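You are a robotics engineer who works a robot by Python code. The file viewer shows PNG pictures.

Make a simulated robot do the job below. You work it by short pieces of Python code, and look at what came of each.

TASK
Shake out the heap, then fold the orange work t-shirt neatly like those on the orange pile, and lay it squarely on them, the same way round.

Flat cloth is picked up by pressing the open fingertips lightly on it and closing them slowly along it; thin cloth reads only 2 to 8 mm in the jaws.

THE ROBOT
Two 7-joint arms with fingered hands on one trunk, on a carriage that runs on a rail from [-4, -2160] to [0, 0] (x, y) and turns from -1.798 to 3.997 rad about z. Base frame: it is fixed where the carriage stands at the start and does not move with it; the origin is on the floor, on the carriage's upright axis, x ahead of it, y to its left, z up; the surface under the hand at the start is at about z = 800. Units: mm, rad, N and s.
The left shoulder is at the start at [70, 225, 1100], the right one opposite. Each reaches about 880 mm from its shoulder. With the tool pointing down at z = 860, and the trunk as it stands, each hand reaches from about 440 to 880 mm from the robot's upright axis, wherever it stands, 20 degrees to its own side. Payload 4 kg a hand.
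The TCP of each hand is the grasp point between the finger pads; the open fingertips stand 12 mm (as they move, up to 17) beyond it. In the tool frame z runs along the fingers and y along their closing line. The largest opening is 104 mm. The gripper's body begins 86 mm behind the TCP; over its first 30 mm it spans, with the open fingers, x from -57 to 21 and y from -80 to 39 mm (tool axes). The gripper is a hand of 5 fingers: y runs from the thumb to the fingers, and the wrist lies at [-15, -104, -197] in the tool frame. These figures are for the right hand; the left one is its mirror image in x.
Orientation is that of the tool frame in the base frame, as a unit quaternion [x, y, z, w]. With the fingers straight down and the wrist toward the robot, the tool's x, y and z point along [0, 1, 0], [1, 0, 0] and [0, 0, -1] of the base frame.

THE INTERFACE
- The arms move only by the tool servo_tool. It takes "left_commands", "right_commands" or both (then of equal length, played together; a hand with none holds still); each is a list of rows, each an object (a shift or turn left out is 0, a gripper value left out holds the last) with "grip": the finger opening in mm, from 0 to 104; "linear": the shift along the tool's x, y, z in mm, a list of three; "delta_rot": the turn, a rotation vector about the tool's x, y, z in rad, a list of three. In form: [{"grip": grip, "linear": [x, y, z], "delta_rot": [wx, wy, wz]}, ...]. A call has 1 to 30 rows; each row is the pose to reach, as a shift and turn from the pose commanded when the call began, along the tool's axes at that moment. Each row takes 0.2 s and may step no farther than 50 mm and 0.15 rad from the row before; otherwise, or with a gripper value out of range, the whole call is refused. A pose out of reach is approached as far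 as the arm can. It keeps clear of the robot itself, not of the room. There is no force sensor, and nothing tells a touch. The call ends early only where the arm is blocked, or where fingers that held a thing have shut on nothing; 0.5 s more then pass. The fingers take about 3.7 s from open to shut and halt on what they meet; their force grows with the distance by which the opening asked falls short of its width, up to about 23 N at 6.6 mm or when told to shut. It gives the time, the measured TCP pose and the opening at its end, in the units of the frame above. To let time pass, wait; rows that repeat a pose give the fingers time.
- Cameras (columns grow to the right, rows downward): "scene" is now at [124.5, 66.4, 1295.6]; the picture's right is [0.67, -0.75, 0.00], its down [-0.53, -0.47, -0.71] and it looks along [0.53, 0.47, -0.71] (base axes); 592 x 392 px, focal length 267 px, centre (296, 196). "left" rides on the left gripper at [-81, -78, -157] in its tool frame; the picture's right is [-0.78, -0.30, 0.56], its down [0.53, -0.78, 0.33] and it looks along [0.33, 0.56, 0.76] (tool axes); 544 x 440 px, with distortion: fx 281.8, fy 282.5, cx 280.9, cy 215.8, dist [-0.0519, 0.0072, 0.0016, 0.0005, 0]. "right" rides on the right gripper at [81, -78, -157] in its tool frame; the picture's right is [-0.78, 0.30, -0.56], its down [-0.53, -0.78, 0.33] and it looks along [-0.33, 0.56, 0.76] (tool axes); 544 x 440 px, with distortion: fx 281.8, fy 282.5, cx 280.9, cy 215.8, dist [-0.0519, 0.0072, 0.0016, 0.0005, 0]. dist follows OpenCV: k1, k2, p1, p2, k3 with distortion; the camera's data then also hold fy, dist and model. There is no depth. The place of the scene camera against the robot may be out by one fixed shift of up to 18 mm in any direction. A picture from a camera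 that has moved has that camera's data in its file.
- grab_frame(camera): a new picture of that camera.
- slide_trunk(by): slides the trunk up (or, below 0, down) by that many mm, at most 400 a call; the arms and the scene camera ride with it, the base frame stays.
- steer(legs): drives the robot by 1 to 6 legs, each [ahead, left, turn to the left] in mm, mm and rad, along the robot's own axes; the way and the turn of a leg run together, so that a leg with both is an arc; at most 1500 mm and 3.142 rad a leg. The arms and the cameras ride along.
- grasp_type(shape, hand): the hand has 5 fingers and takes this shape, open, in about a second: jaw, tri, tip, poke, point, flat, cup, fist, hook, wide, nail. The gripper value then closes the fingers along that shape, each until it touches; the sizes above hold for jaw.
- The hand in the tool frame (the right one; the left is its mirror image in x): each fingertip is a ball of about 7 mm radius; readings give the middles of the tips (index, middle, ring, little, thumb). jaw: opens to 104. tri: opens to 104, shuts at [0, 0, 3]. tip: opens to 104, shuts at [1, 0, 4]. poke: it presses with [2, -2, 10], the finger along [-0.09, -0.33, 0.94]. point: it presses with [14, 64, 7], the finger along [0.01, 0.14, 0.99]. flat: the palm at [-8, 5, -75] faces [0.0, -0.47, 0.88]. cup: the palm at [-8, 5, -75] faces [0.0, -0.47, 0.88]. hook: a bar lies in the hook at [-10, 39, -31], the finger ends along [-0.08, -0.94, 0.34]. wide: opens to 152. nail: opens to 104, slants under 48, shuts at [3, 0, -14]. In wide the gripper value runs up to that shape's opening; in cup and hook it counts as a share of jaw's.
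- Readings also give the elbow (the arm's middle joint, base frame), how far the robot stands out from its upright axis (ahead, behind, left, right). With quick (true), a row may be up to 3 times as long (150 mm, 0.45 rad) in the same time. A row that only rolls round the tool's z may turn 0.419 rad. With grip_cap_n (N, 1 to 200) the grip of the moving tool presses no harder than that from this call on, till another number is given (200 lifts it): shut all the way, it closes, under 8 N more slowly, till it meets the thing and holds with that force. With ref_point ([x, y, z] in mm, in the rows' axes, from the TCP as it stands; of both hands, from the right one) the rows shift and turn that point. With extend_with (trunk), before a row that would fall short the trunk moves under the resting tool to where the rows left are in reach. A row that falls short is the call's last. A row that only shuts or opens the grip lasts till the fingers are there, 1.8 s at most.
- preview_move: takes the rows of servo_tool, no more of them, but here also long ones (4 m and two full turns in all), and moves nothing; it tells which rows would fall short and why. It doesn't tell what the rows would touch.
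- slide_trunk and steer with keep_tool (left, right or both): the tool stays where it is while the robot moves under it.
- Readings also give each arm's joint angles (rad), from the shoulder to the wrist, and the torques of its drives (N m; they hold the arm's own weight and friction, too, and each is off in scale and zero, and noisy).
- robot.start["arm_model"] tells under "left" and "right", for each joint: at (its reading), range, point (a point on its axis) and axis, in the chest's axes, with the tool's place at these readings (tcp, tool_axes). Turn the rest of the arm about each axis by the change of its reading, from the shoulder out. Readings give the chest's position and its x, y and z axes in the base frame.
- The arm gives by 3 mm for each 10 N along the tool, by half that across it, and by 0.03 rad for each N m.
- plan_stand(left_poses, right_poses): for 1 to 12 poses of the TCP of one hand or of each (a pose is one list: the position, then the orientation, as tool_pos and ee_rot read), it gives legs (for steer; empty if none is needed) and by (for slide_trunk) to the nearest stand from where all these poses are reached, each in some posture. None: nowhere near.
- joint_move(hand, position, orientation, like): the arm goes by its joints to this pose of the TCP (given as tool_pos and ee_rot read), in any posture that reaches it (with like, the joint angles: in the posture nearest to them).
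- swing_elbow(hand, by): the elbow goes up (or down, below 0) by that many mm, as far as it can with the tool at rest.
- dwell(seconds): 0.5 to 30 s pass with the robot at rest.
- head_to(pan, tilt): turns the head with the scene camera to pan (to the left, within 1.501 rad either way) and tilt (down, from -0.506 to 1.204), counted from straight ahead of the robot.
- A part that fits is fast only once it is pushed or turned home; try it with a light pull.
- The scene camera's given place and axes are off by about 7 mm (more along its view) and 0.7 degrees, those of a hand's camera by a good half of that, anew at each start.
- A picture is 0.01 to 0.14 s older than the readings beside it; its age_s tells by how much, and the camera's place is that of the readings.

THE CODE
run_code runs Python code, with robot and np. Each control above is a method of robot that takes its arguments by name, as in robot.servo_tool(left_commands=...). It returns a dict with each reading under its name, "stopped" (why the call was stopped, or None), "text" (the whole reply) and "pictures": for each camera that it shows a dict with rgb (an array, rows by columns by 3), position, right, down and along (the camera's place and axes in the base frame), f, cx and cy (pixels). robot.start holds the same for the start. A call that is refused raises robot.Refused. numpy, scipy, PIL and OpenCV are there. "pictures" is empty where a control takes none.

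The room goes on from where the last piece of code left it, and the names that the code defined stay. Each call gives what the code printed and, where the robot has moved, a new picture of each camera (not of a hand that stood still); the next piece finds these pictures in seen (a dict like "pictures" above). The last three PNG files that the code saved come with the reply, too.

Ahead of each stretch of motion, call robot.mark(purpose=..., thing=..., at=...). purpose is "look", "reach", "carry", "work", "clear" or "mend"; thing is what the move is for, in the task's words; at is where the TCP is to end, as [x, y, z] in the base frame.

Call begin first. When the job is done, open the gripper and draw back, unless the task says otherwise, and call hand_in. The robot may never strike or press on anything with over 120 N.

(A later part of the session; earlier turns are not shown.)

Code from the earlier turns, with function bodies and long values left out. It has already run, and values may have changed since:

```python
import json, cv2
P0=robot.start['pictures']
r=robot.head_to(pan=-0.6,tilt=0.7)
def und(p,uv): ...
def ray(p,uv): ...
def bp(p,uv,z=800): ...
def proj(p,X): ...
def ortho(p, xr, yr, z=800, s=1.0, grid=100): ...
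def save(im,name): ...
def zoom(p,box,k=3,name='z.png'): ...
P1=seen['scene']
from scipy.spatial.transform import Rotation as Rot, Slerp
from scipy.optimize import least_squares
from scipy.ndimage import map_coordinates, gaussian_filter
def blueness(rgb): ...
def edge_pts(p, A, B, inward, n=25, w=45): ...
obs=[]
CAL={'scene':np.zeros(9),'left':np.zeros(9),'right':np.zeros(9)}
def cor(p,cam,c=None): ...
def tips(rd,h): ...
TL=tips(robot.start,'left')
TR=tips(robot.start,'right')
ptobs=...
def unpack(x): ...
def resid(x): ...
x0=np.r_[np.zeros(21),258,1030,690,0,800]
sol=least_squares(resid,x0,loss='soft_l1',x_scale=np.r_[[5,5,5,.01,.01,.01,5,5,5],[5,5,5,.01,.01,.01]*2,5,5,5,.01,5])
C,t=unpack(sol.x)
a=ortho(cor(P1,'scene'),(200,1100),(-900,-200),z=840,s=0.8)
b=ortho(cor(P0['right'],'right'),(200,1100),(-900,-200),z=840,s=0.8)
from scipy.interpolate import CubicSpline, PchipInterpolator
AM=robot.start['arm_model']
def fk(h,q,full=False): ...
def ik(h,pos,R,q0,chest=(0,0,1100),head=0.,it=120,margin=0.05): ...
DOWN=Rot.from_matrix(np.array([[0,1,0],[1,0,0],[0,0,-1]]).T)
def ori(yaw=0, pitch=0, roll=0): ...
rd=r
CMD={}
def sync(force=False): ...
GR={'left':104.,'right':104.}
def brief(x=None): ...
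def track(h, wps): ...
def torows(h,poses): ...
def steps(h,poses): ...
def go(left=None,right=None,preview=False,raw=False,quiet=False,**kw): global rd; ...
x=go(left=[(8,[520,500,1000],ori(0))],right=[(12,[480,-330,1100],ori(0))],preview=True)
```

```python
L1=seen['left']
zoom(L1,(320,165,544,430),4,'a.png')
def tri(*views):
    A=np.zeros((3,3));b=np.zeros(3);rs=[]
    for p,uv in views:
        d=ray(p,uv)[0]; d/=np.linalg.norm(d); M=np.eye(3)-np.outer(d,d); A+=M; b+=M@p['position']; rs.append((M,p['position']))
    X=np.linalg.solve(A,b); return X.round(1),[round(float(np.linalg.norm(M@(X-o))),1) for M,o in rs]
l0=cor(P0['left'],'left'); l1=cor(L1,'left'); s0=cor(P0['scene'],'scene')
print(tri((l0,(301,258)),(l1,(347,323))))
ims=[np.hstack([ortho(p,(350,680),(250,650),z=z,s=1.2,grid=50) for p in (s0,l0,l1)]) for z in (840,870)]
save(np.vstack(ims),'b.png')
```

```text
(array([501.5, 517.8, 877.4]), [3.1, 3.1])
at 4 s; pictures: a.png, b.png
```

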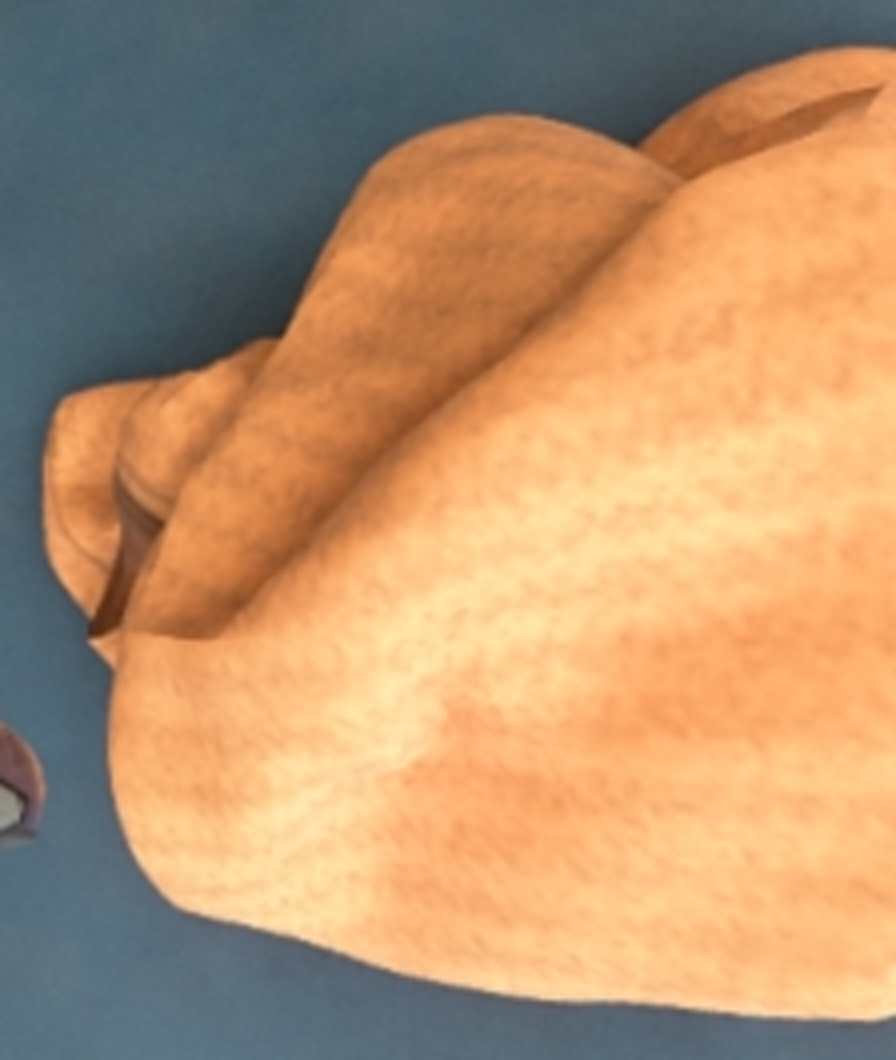

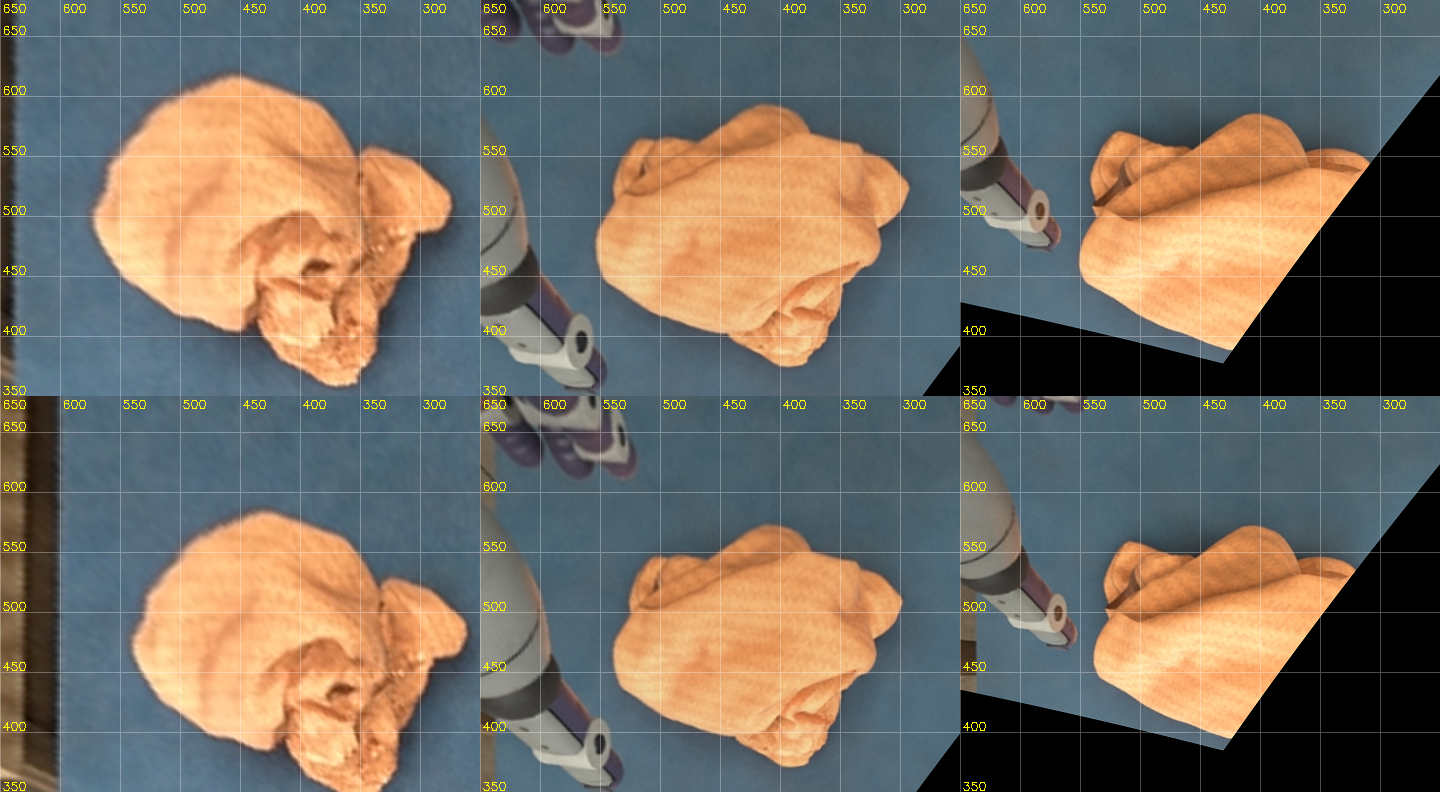

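```python
def grip(left=None,right=None,n=2,quiet=False,**kw):
    global rd
    a={}
    for h,g in(('left',left),('right',right)):
        if g is not None: a[h+'_commands']=[{'grip':float(g)}]*n; GR[h]=float(g)
    rd=robot.servo_tool(**a,**kw)
    if not quiet: brief()
robot.mark(purpose="reach", thing="heap (orange work t-shirt)", at=[485,495,866])
go(left=[(4,[488,497,915],None,88),(7,[485,495,866],None,80)])
grip(left=0,n=2)
print(rd['left_fingertips'])
```

```text
t 5.4 stopped None base [0.5, -2.4, -0.003] chest [-0.0, -0.1, 1099.4] head [-0.6, 0.7]
left [485.1, 494.6, 866.2] z [ 0.  0. -1.] y [1. 0. 0.] open 78.9 q [-0.159, 1.223, 0.339, 1.876, 1.168, -1.19, 0.188] elb [71.0, 547.0, 988.0] err [ 0.1 -0.4  0.2] 0.0
right [623.8, -31.5, 1090.2] z [-0.  0. -1.] y [ 1.  0. -0.] open 103.7 q [1.766, 0.326, -1.278, 1.459, -2.005, 1.649, -2.089] elb [391.0, -316.0, 1169.0] err [0.1 0.  0. ] 0.0
t 6.5 stopped None base [0.5, -2.4, -0.003] chest [-0.0, -0.1, 1099.4] head [-0.6, 0.7]
left [485.0, 494.7, 866.1] z [ 0.  0. -1.] y [1. 0. 0.] open 20.0 q [-0.159, 1.222, 0.339, 1.876, 1.168, -1.19, 0.188] elb [71.0, 547.0, 988.0] err [ 0.  -0.3  0.1] 0.0
right [623.7, -31.5, 1090.2] z [-0.  0. -1.] y [ 1.  0. -0.] open 103.7 q [1.766, 0.326, -1.278, 1.459, -2.005, 1.649, -2.089] elb [391.0, -316.0, 1169.0] err [0. 0. 0.] 0.0
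[[-6.2, 18.2, 3.9], [11.0, 13.9, 2.6], [27.0, 17.1, 0.1], [43.5, 18.5, -12.0], [-2.5, 0.9, -3.2]]
at 7 s; pictures: scene, left
```

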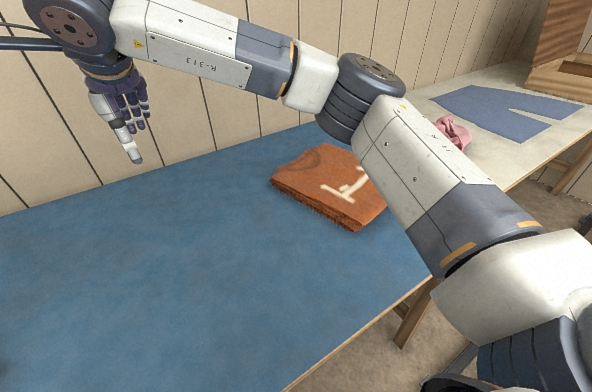

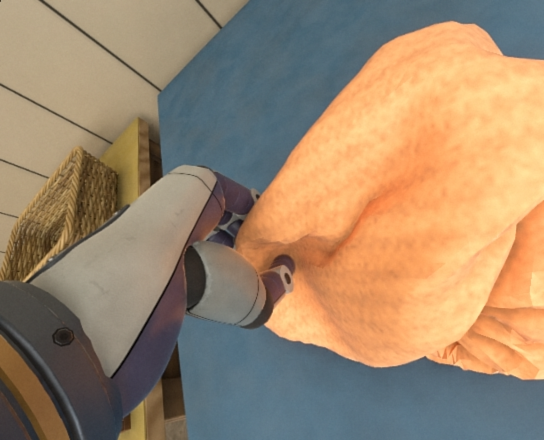

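```python
def trunk(by,**kw):
    global rd
    rd=robot.slide_trunk(by=by,**kw); sync(True); brief()
def head(pan,tilt):
    global rd
    rd=robot.head_to(pan=pan,tilt=tilt)
robot.mark(purpose="work", thing="lift the heap to shake it out", at=[560,150,1750])
trunk(335)
head(0.25,0.45)
def axes(z,y):
    z=np.array(z,float);z/=np.linalg.norm(z);y=np.array(y,float);y-=z*(y@z);y/=np.linalg.norm(y)
    return Rot.from_matrix(np.stack([np.cross(y,z),y,z],1))
def simpath(h,poses,q=None,chest=None,head_=None):
    q=np.array(rd[h+'_joint angles']) if q is None else q; chest=np.array(rd['chest position']) if chest is None else np.array(chest,float)
    hd=rd['robot x, y, heading'][2] if head_ is None else head_
    worst=0
    for p,R,*_ in poses:
        q,e,er,el=ik(h,p,R,q,chest,hd); worst=max(worst,e+300*er)
    print(h,'worst',round(worst,1),'q',q.round(2),'elbow',el.round()); return q
LW=[(8,[520,400,1450],ori(-10,25)),(18,[560,170,1760],ori(-30,70))]
RW=[(18,[520,-260,1250],axes([1,0.6,-0.3],[0.6,-1,0.3]))]
simpath('left',track('left',LW)); simpath('right',track('right',RW))
go(left=LW,right=RW,preview=True)
```

```text
t 11.5 stopped None base [0.5, -2.4, -0.003] chest [0.4, 0.1, 1435.5] head [-0.6, 0.7]
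left [484.8, 495.0, 1200.1] z [-0.  0. -1.] y [ 1.  0. -0.] open 10.8 q [-0.164, 1.22, 0.34, 1.876, 1.164, -1.189, 0.188] elb [70.0, 547.0, 1323.0] err [0. 0. 0.] 0.0
right [623.9, -31.0, 1424.0] z [-0.  0. -1.] y [ 1.  0. -0.] open 103.7 q [1.763, 0.326, -1.278, 1.463, -2.009, 1.648, -2.086] elb [391.0, -316.0, 1504.0] err [0. 0. 0.] 0.0
left worst 0.5 q [-0.42  2.14  1.07  1.85  0.78 -0.28  1.4 ] elbow [ 161.  501. 1613.]
right worst 54.8 q [-0.07 -0.35  0.41  2.35 -2.66  0.79 -2.6 ] elbow [  64. -116. 1113.]
left max step [46.569  0.103]
right max step [22.022  0.108]
right hand would fall short: row 12, 13, 14, 15, 16, 17, 18 (row 12: joint 5 at its end (1 is at the shoulder); short by 21.0 mm and 0.105 rad; another posture of the arm reaches the last pose; with extend_with the robot looks for a place from which the rows are in reach)
left fingertips at the last pose, as now bent (base frame): [[564.0, 160.0, 1776.0], [571.0, 176.0, 1771.0], [574.0, 192.0, 1769.0], [573.0, 211.0, 1775.0], [556.0, 168.0, 1763.0]]
right fingertips at the last pose, as now bent (base frame): [[555.0, -303.0, 1269.0], [555.0, -309.0, 1253.0], [550.0, -317.0, 1238.0], [532.0, -330.0, 1229.0], [489.0, -212.0, 1237.0]]
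at 13 s; pictures: scene, right, left
```

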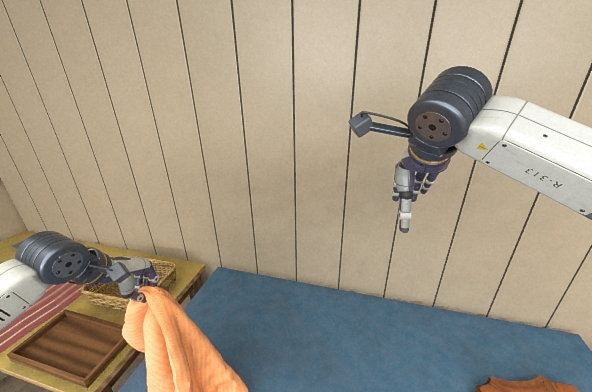

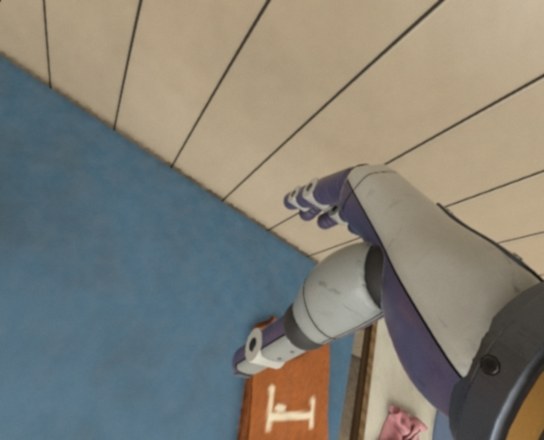

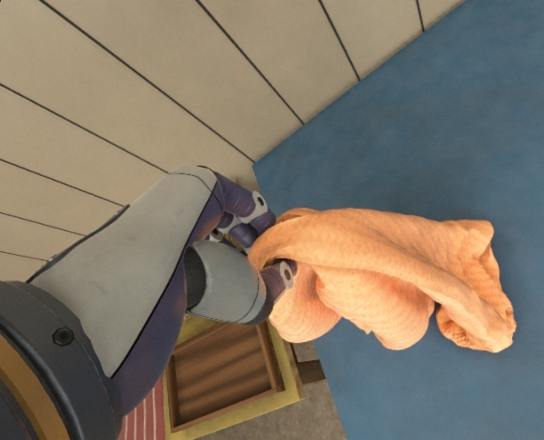

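```python
Rr=axes([1,0.5,-0.5],[0.6,-0.8,0.4])
for seed in ([0.2,0.6,0.3,1.8,0,-0.8,0.5],[0.2,1.2,0.5,2.0,1.2,-1.2,0.3],[0.5,0.5,-0.3,1.8,0.8,-1.0,0.5]):
    for pos in ([520,-260,1300],):
        q,e,er,el=ik('right',pos,Rr,seed,rd['chest position']); print(q.round(2),round(e,1),round(er,3),el.round())
# mirror check
ql=np.array(robot.start['left_joint angles']); print(fk('right',ql)[0],fk('right',ql)[1].round(2))
```

```text
[-0.01 -0.02  0.21  2.46  0.1  -0.98  0.91] 1.8 0.002 [  85. -221. 1095.]
[-0.05  0.22  0.1   2.46 -0.   -0.97  1.22] 1.8 0.002 [  73. -300. 1103.]
[-0.05  0.18  0.12  2.46  0.01 -0.97  1.17] 1.8 0.002 [  74. -289. 1101.]
[ 405.5202 -447.0131  -24.5036] [[ 0.  1.  0.]
 [ 1. -0. -0.]
 [-0.  0. -1.]]
at 13 s; pictures: none, as the robot has not moved
```

```python
def jmove(h,pos,R,like=None):
    global rd
    kw={} if like is None else {'like':[float(v) for v in like]}
    rd=robot.joint_move(hand=h,position=[float(v) for v in pos],orientation=R.as_quat().tolist(),**kw); CMD[h]=(np.array(pos,float),R); brief()
Rr=axes([1,0.5,-0.6],[0.7,-0.7,0.5])
q,e,er,el=ik('right',[600,-300,1300],Rr,[0.1,0.8,0.0,2.0,0.3,-0.9,1.0],rd['chest position']); print(q.round(2),e,er,el.round())
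robot.mark(purpose="reach", thing="hanging t-shirt (right hand ready)", at=[600,-300,1300])
jmove('right',[600,-300,1300],Rr,q)
robot.mark(purpose="work", thing="shake out the heap", at=[560,170,1760])
go(left=LW)
```

```text
[ 0.14  0.5   0.05  2.19  0.13 -0.86  1.24] 0.02078275640078501 4.159102018974127e-05 [ 131. -388. 1143.]
t 18.5 stopped None base [0.5, -2.4, -0.003] chest [0.1, 0.0, 1435.0] head [0.248, 0.452]
left [484.6, 494.9, 1201.0] z [ 0.  0. -1.] y [1. 0. 0.] open 10.8 q [-0.164, 1.222, 0.342, 1.876, 1.166, -1.19, 0.188] elb [71.0, 547.0, 1323.1] err [-0.2 -0.1  0.9] 0.003
right [600.3, -299.6, 1300.0] z [ 0.79  0.4  -0.47] y [ 0.6  -0.65  0.47] open 103.7 q [0.417, 1.175, -0.602, 2.185, -0.188, -0.883, 2.232] elb [142.0, -534.0, 1312.0] err [0.3 0.4 0. ] 0.005
t 22.7 stopped None base [0.5, -2.4, -0.003] chest [0.1, 0.3, 1434.7] head [0.248, 0.452]
left [558.5, 170.5, 1760.8] z [ 0.82 -0.47 -0.34] y [ 0.3  -0.17  0.94] open 10.6 q [-0.424, 2.143, 1.084, 1.852, 0.777, -0.29, 1.401] elb [160.0, 501.0, 1612.0] err [-1.5  0.5  0.8] 0.005
right [600.3, -299.5, 1300.0] z [ 0.79  0.39 -0.47] y [ 0.6  -0.65  0.47] open 103.7 q [0.417, 1.176, -0.6, 2.185, -0.188, -0.883, 2.231] elb [142.1, -535.0, 1312.0] err [0.3 0.5 0. ] 0.003
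at 23 s; pictures: scene, right, left
```

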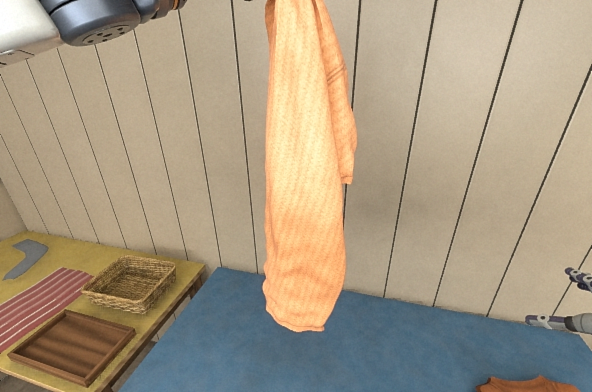

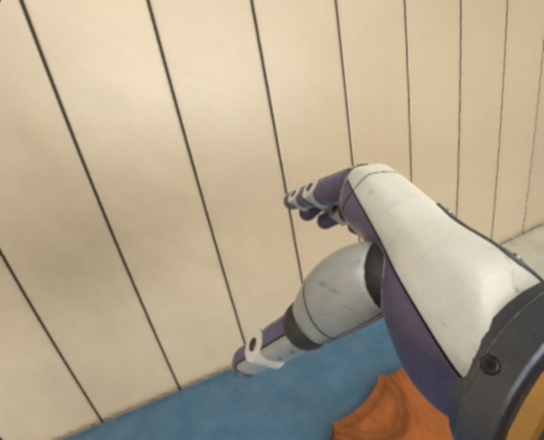

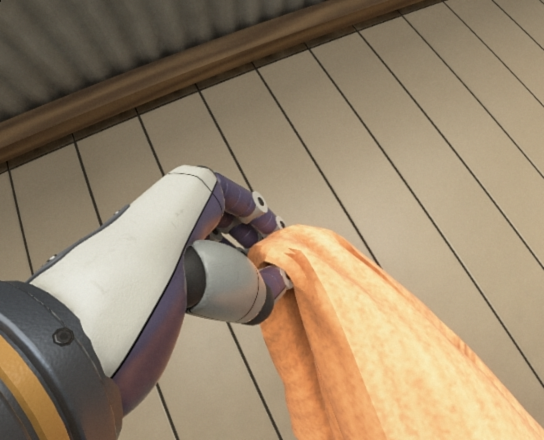

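```python
S_a=seen['scene']
p0,R0=CMD['left']
robot.mark(purpose="work", thing="shake out the heap", at=[560,170,1680])
seq=[(0,0,-120),(0,0,-120),(0,0,0),(0,0,0),(0,0,-130),(0,0,-130),(0,0,0),(0,0,0),(0,0,-80),(0,0,-80)]
go(left=[(p0+np.array(d),R0,0.) for d in seq],raw=True,quick=True)
```

```text
t 26.5 stopped None base [0.5, -2.5, -0.003] chest [0.1, -0.6, 1435.3] head [0.248, 0.452]
left [559.9, 170.7, 1680.5] z [ 0.81 -0.47 -0.34] y [ 0.3  -0.17  0.94] open 10.6 q [-0.702, 1.998, 1.262, 2.039, 0.426, -0.375, 1.571] elb [177.0, 526.0, 1552.0] err [-0.1  0.7  0.5] 0.003
right [600.2, -300.3, 1299.8] z [ 0.79  0.39 -0.47] y [ 0.6  -0.65  0.47] open 103.7 q [0.415, 1.175, -0.6, 2.183, -0.19, -0.883, 2.232] elb [142.0, -535.0, 1313.0] err [ 0.2 -0.3 -0.2] 0.003
at 27 s; pictures: scene, left
```

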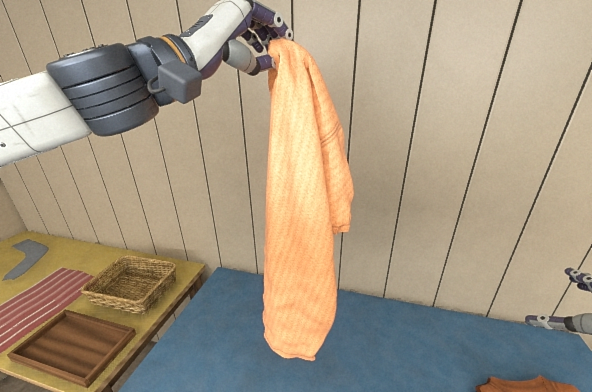

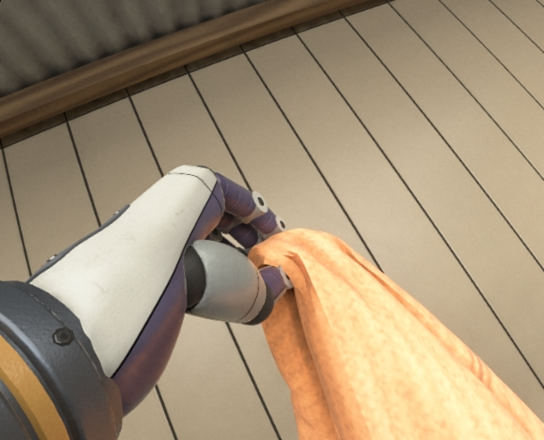

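```python
def frames(cam,n=4):
    ps=[robot.grab_frame(camera=cam)['pictures'][cam] for _ in range(n)]
    p=dict(ps[-1]); p['rgb']=np.mean([q['rgb'].astype(float) for q in ps],0).round().astype(np.uint8); return p
S2=frames('scene',6)
def enh(p,box,k=4,name='z.png',ch=None,show=True):
    im=p['rgb'][box[1]:box[3],box[0]:box[2]]
    im=cv2.resize(im,None,fx=k,fy=k,interpolation=cv2.INTER_CUBIC)
    g=im[...,1].astype(float)*0.6+im[...,2]*0.4
    hp=g-gaussian_filter(g,4*k); e=np.clip(128+5*hp,0,255).astype(np.uint8)
    out=np.hstack([im,np.dstack([e]*3)])
    if show: save(out,name)
    return out
enh(S2,(245,25,370,250),5,'a.png'); enh(S2,(245,210,370,375),5,'b.png')
enh(seen['left'],(230,200,544,440),2,'c.png')
```

```text
at 29 s; pictures: a.png, b.png, c.png
```

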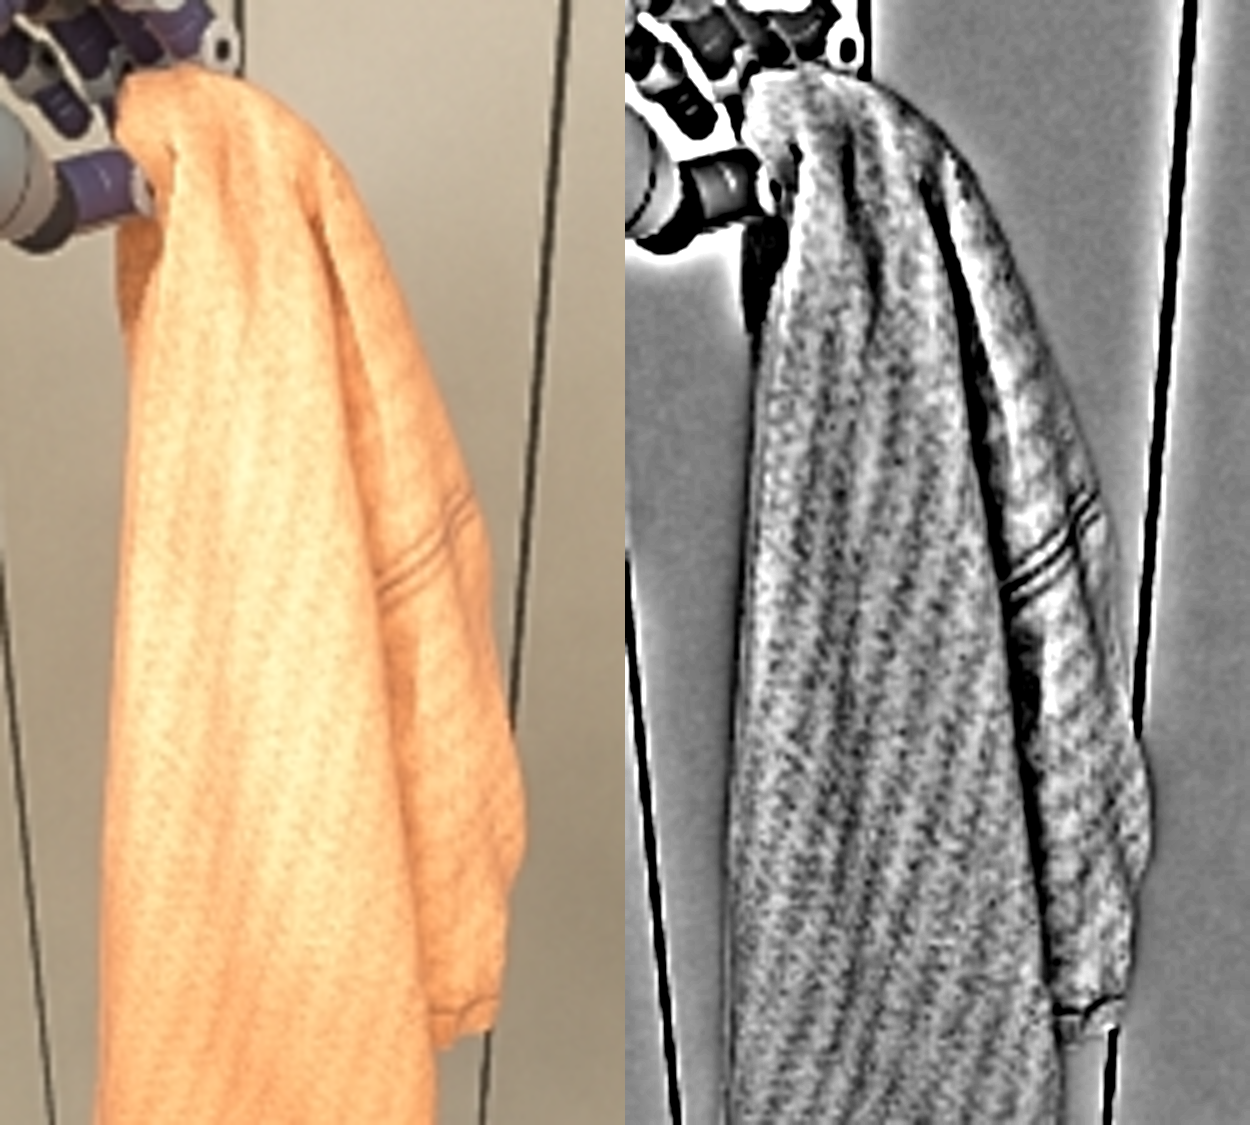

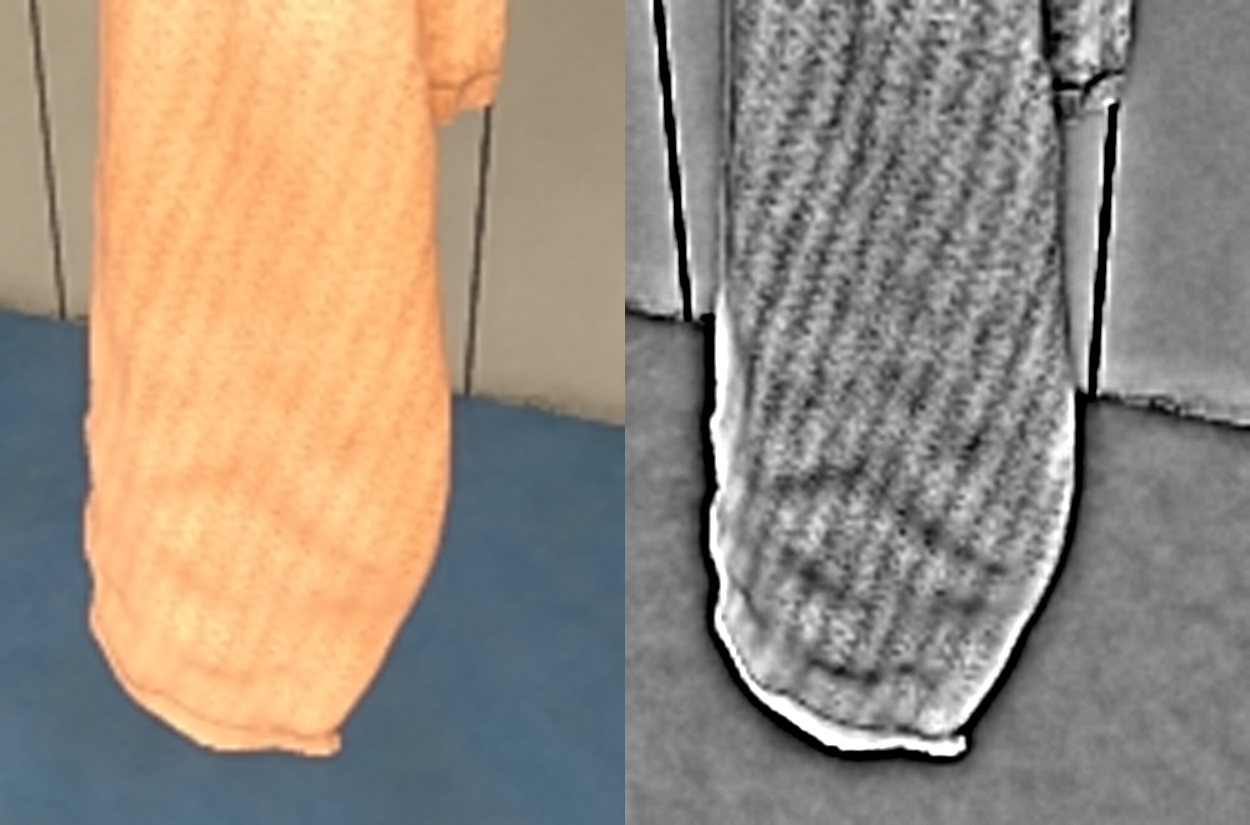

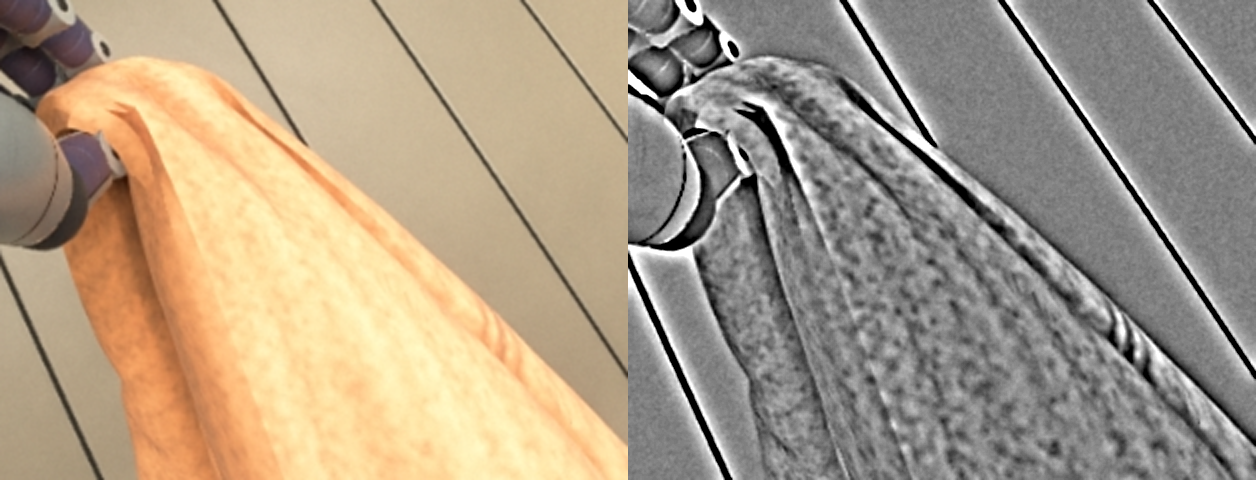

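```python
s2=cor(S2,'scene'); l2=cor(seen['left'],'left')
print(tri((s2,(340,125)),(l2,(475,357)))); print(tri((s2,(322,143)),(l2,(490,385))))
def bpx(p,uv,x):
    d=ray(p,uv); o=np.array(p['position']); return o+d*((x-o[0])/d[:,:1])
print(bpx(s2,[(340,125),(343,230),(312,360)],590))
print(proj(s2,tips(rd,'left')).round(1))
Rg=axes([0,1,0],[1,0,0])
W=[(12,[590,-70,1500],Rg)]
simpath('right',track('right',W))
robot.mark(purpose="reach", thing="shoulder of the t-shirt", at=[590,-70,1500])
go(right=W)
```

```text
(array([ 556.9,   88.3, 1581.3]), [8.2, 8.2])
(array([ 530.7,  106. , 1568.8]), [1.4, 1.4])
[[ 590.       88.3831 1582.5224]
 [ 590.       71.1254 1386.4759]
 [ 590.      125.5444  974.614 ]]
[[291.9  44.8]
 [282.1  49.8]
 [272.5  51.5]
 [259.5  47.4]
 [283.9  55.3]]
right worst 0.1 q [ 1.18  0.89 -0.9   1.88  1.55 -0.41  1.46] elbow [ 282. -481. 1361.]
t 31.9 stopped None base [0.5, -2.4, -0.003] chest [0.3, -0.1, 1434.1] head [0.248, 0.452]
left [560.3, 171.4, 1680.4] z [ 0.81 -0.47 -0.34] y [ 0.3  -0.17  0.94] open 10.6 q [-0.696, 2.0, 1.26, 2.037, 0.431, -0.374, 1.569] elb [177.0, 526.0, 1552.0] err [0.3 1.4 0.4] 0.003
right [590.0, -70.3, 1500.2] z [-0.  1. -0.] y [ 1.  0. -0.] open 103.7 q [1.173, 0.895, -0.888, 1.883, 1.56, -0.421, 1.456] elb [282.0, -481.0, 1359.0] err [ 0.  -0.3  0.2] 0.002
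at 32 s; pictures: scene, right
```

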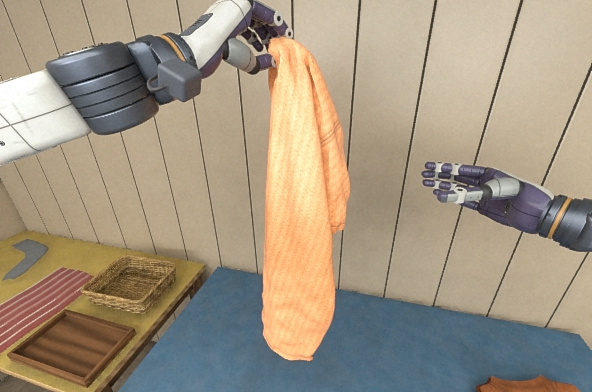

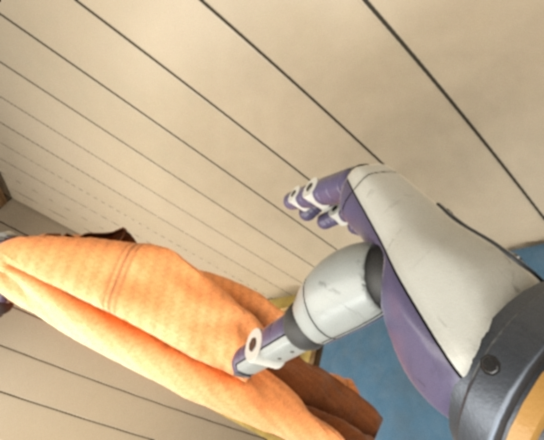

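```python
S3=frames('scene',4); R3=frames('right',4)
def upright(p,cam,target,fov=60,size=900,up=(0,0,1)):
    # virtual pinhole view toward target, with base z up
    p=cor(p,cam); o=np.array(p['position']); a=np.array(target,float)-o; a/=np.linalg.norm(a)
    r=np.cross(a,up); r/=np.linalg.norm(r); d=np.cross(a,r); f=size/2/np.tan(np.radians(fov/2))
    v={'position':o,'right':r,'down':d,'along':a,'f':f,'cx':size/2,'cy':size/2}
    U,V=np.meshgrid(np.arange(size),np.arange(size))
    uv=proj(p,o+100*ray(v,np.c_[U.ravel(),V.ravel()])); uv=np.nan_to_num(uv,nan=-100).astype(np.float32)
    v['rgb']=cv2.remap(np.ascontiguousarray(p['rgb']),uv[:,0].reshape(U.shape),uv[:,1].reshape(U.shape),cv2.INTER_CUBIC); return v
def hp(im,s=10,k=5):
    g=im[...,1].astype(float)*0.6+im[...,2]*0.4
    e=np.clip(128+k*(g-gaussian_filter(g,s)),0,255).astype(np.uint8); return np.dstack([e]*3)
va=upright(S3,'scene',[580,100,1550],40,750); vb=upright(R3,'right',[580,100,1550],80,750)
save(np.hstack([va['rgb'],vb['rgb']]),'a.png'); save(np.hstack([hp(va['rgb']),hp(vb['rgb'])]),'b.png')
```

```text
at 33 s; pictures: a.png, b.png
```

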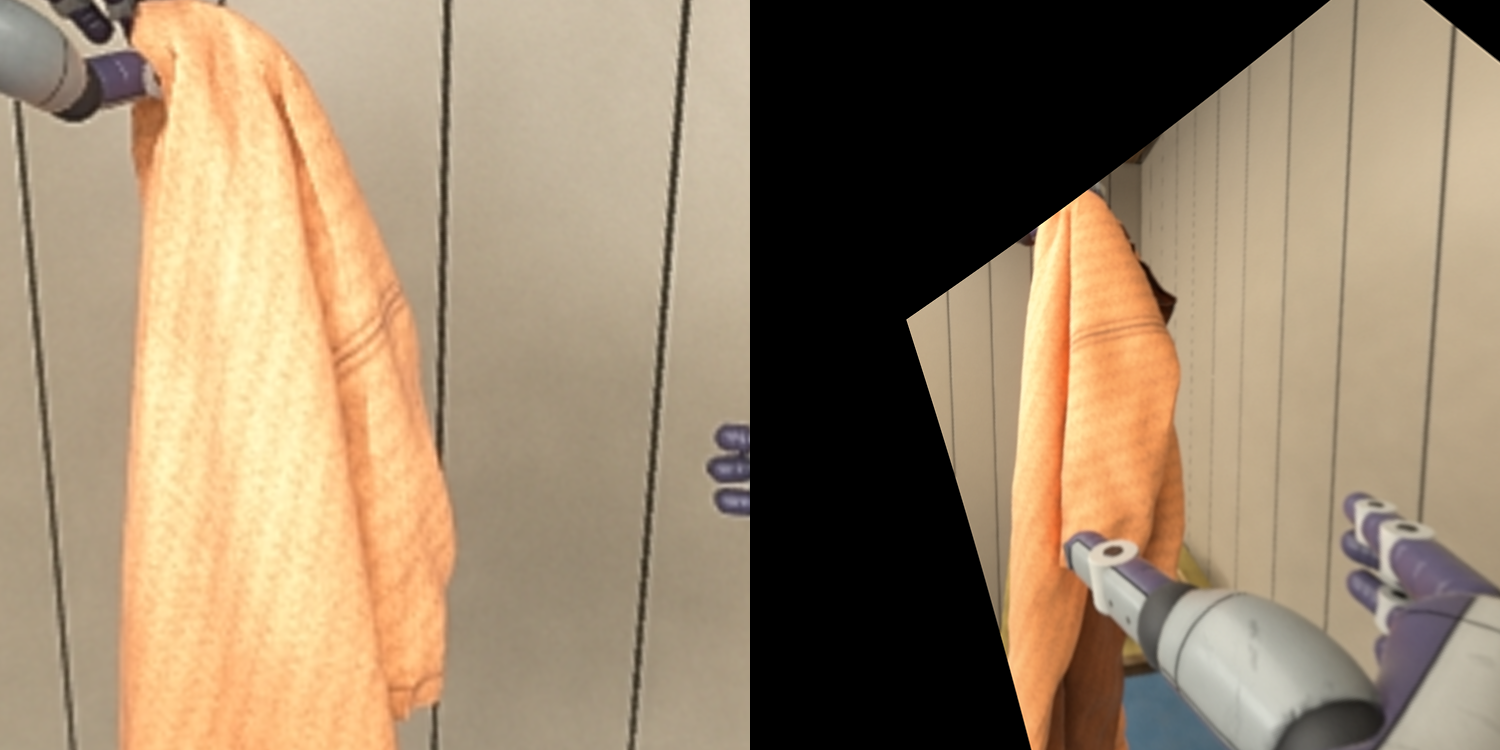

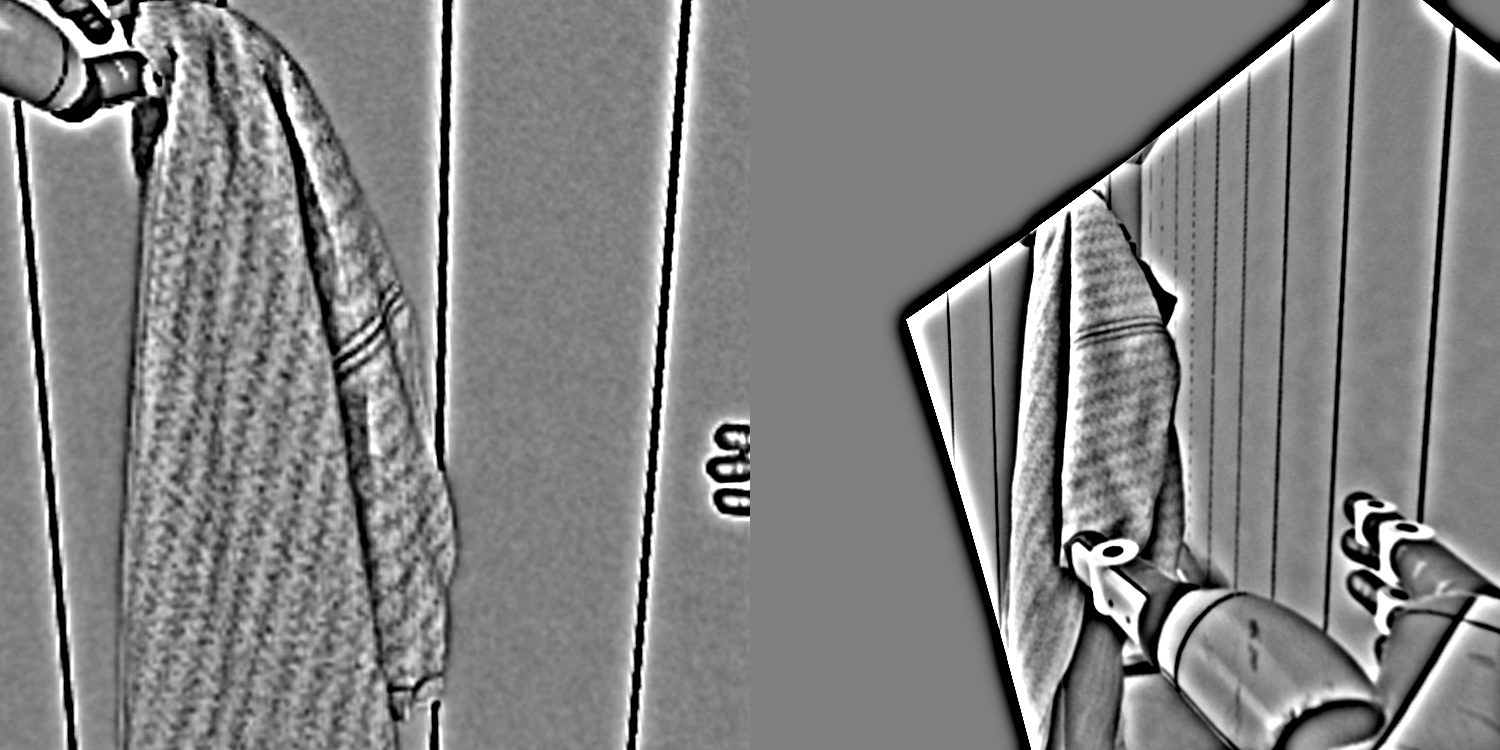

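```python
print(tri((va,(340,365)),(vb,(328,340)))); print(tri((va,(398,296)),(vb,(412,322)))); print(tri((va,(385,325)),(vb,(365,326))))
W=[(10,[570,150,1680],ori(-95,70))]
simpath('left',track('left',W))
robot.mark(purpose="work", thing="turn the t-shirt's shoulder to the right hand", at=[570,150,1680])
go(left=W)
```

```text
(array([ 544.2,  108.9, 1570. ]), [6.4, 6.4])
(array([ 605.3,   92.5, 1584.9]), [4.7, 4.7])
(array([ 569.9,   94. , 1580.6]), [6.0, 6.0])
left worst 0.0 q [-1.03  2.41  1.24  1.04  0.57  1.32  1.75] elbow [ 302.  437. 1566.]
t 36.4 stopped None base [0.5, -2.4, -0.003] chest [-0.0, -0.1, 1434.1] head [0.248, 0.452]
left [569.3, 149.6, 1681.3] z [-0.08 -0.94 -0.34] y [-0.03 -0.34  0.94] open 9.0 q [-1.016, 2.417, 1.223, 1.038, 0.588, 1.318, 1.74] elb [300.0, 436.0, 1568.9] err [-0.7 -0.4  1.3] 0.007
right [590.1, -69.9, 1500.2] z [-0.  1. -0.] y [ 1. -0. -0.] open 103.7 q [1.175, 0.894, -0.89, 1.883, 1.557, -0.421, 1.459] elb [283.0, -480.0, 1359.0] err [0.1 0.1 0.2] 0.003
at 36 s; pictures: scene, left
```

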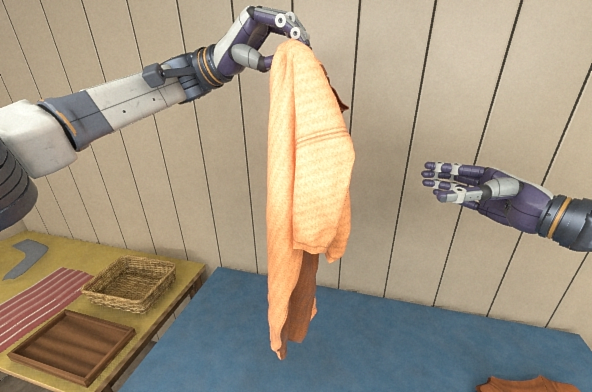

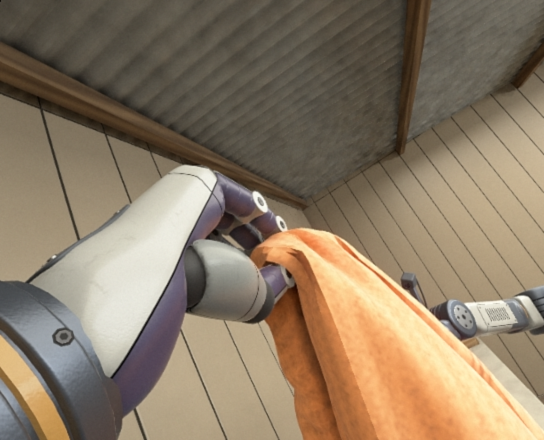

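```python
S3=frames('scene',4); R3=frames('right',4)
va=upright(S3,'scene',[570,100,1550],45,750); vb=upright(R3,'right',[570,100,1550],70,750)
save(np.hstack([va['rgb'],vb['rgb']]),'a.png'); save(np.hstack([hp(va['rgb']),hp(vb['rgb'])]),'b.png')
```

```text
at 40 s; pictures: a.png, b.png
```

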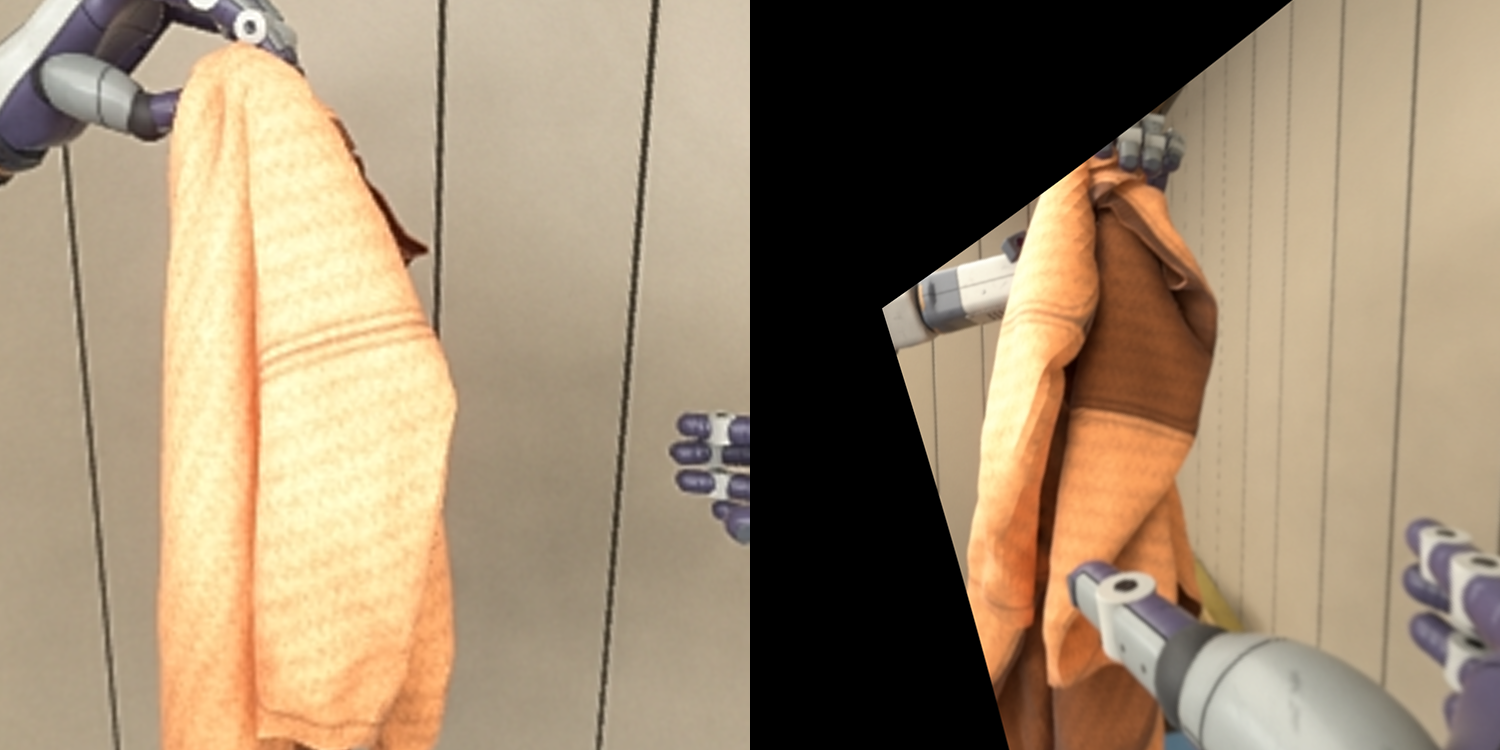

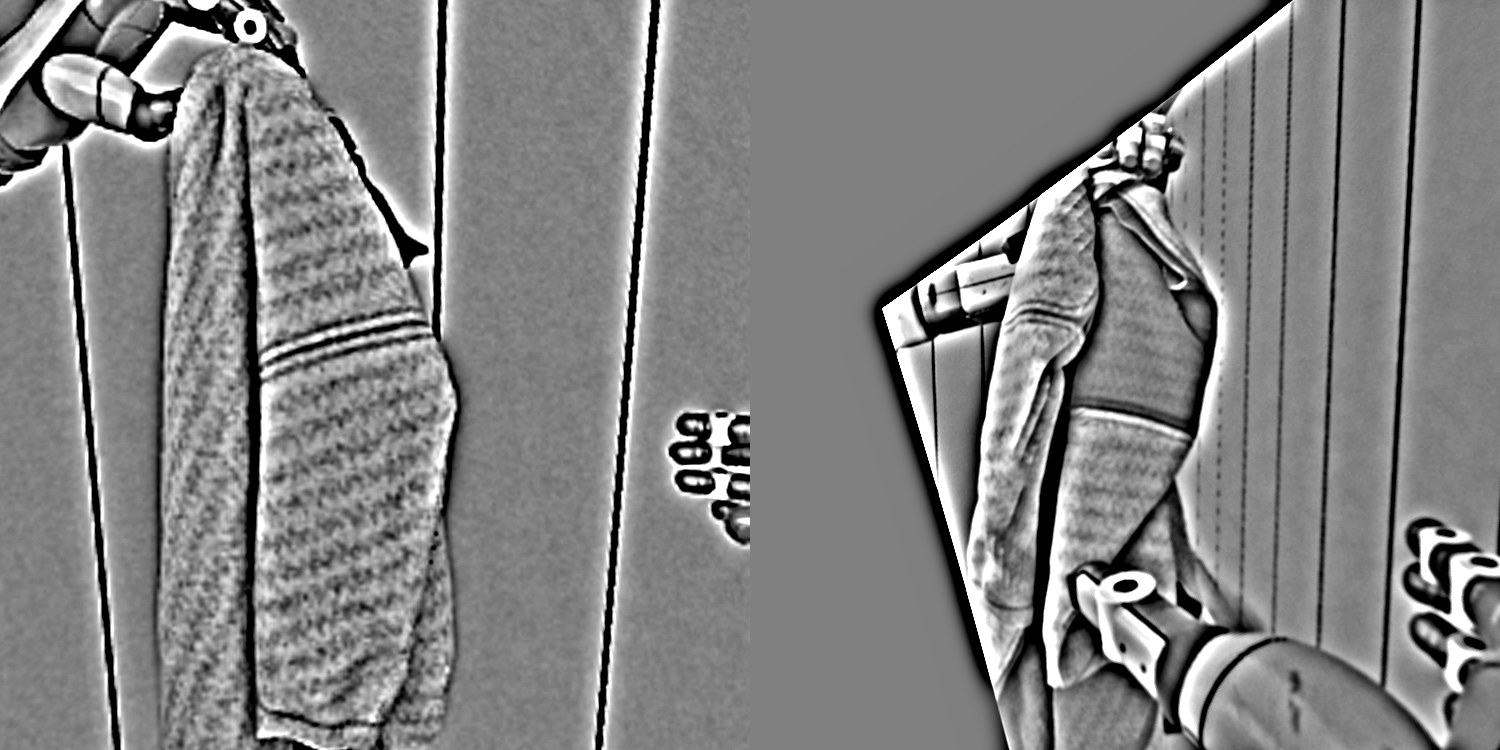

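```python
print(tri((va,(433,325)),(vb,(335,322)))); print(tri((va,(455,400)),(vb,(318,365)))); print(tri((va,(425,250)),(vb,(435,288))));print(tri((va,(441,515)),(vb,(445,432))))
print(tri((va,(380,725)),(vb,(280,610))))
vc=upright(R3,'right',[580,100,1610],36,900)
g=(255*(vc['rgb']/255.)**0.7).astype(np.uint8)
save(g,'a.png')
zoom(S3,(250,220,370,370),6,'b.png')
```

```text
(array([ 542.1,   70.4, 1582.1]), [0.7, 0.7])
(array([ 530.6,   59.7, 1555.6]), [4.4, 4.4])
(array([ 602.5,   79.6, 1604.5]), [1.8, 1.8])
(array([ 596.4,   69.4, 1495.1]), [25.6, 25.6])
(array([ 507.7,   90.3, 1404.5]), [3.1, 3.1])
at 40 s; pictures: a.png, b.png
```

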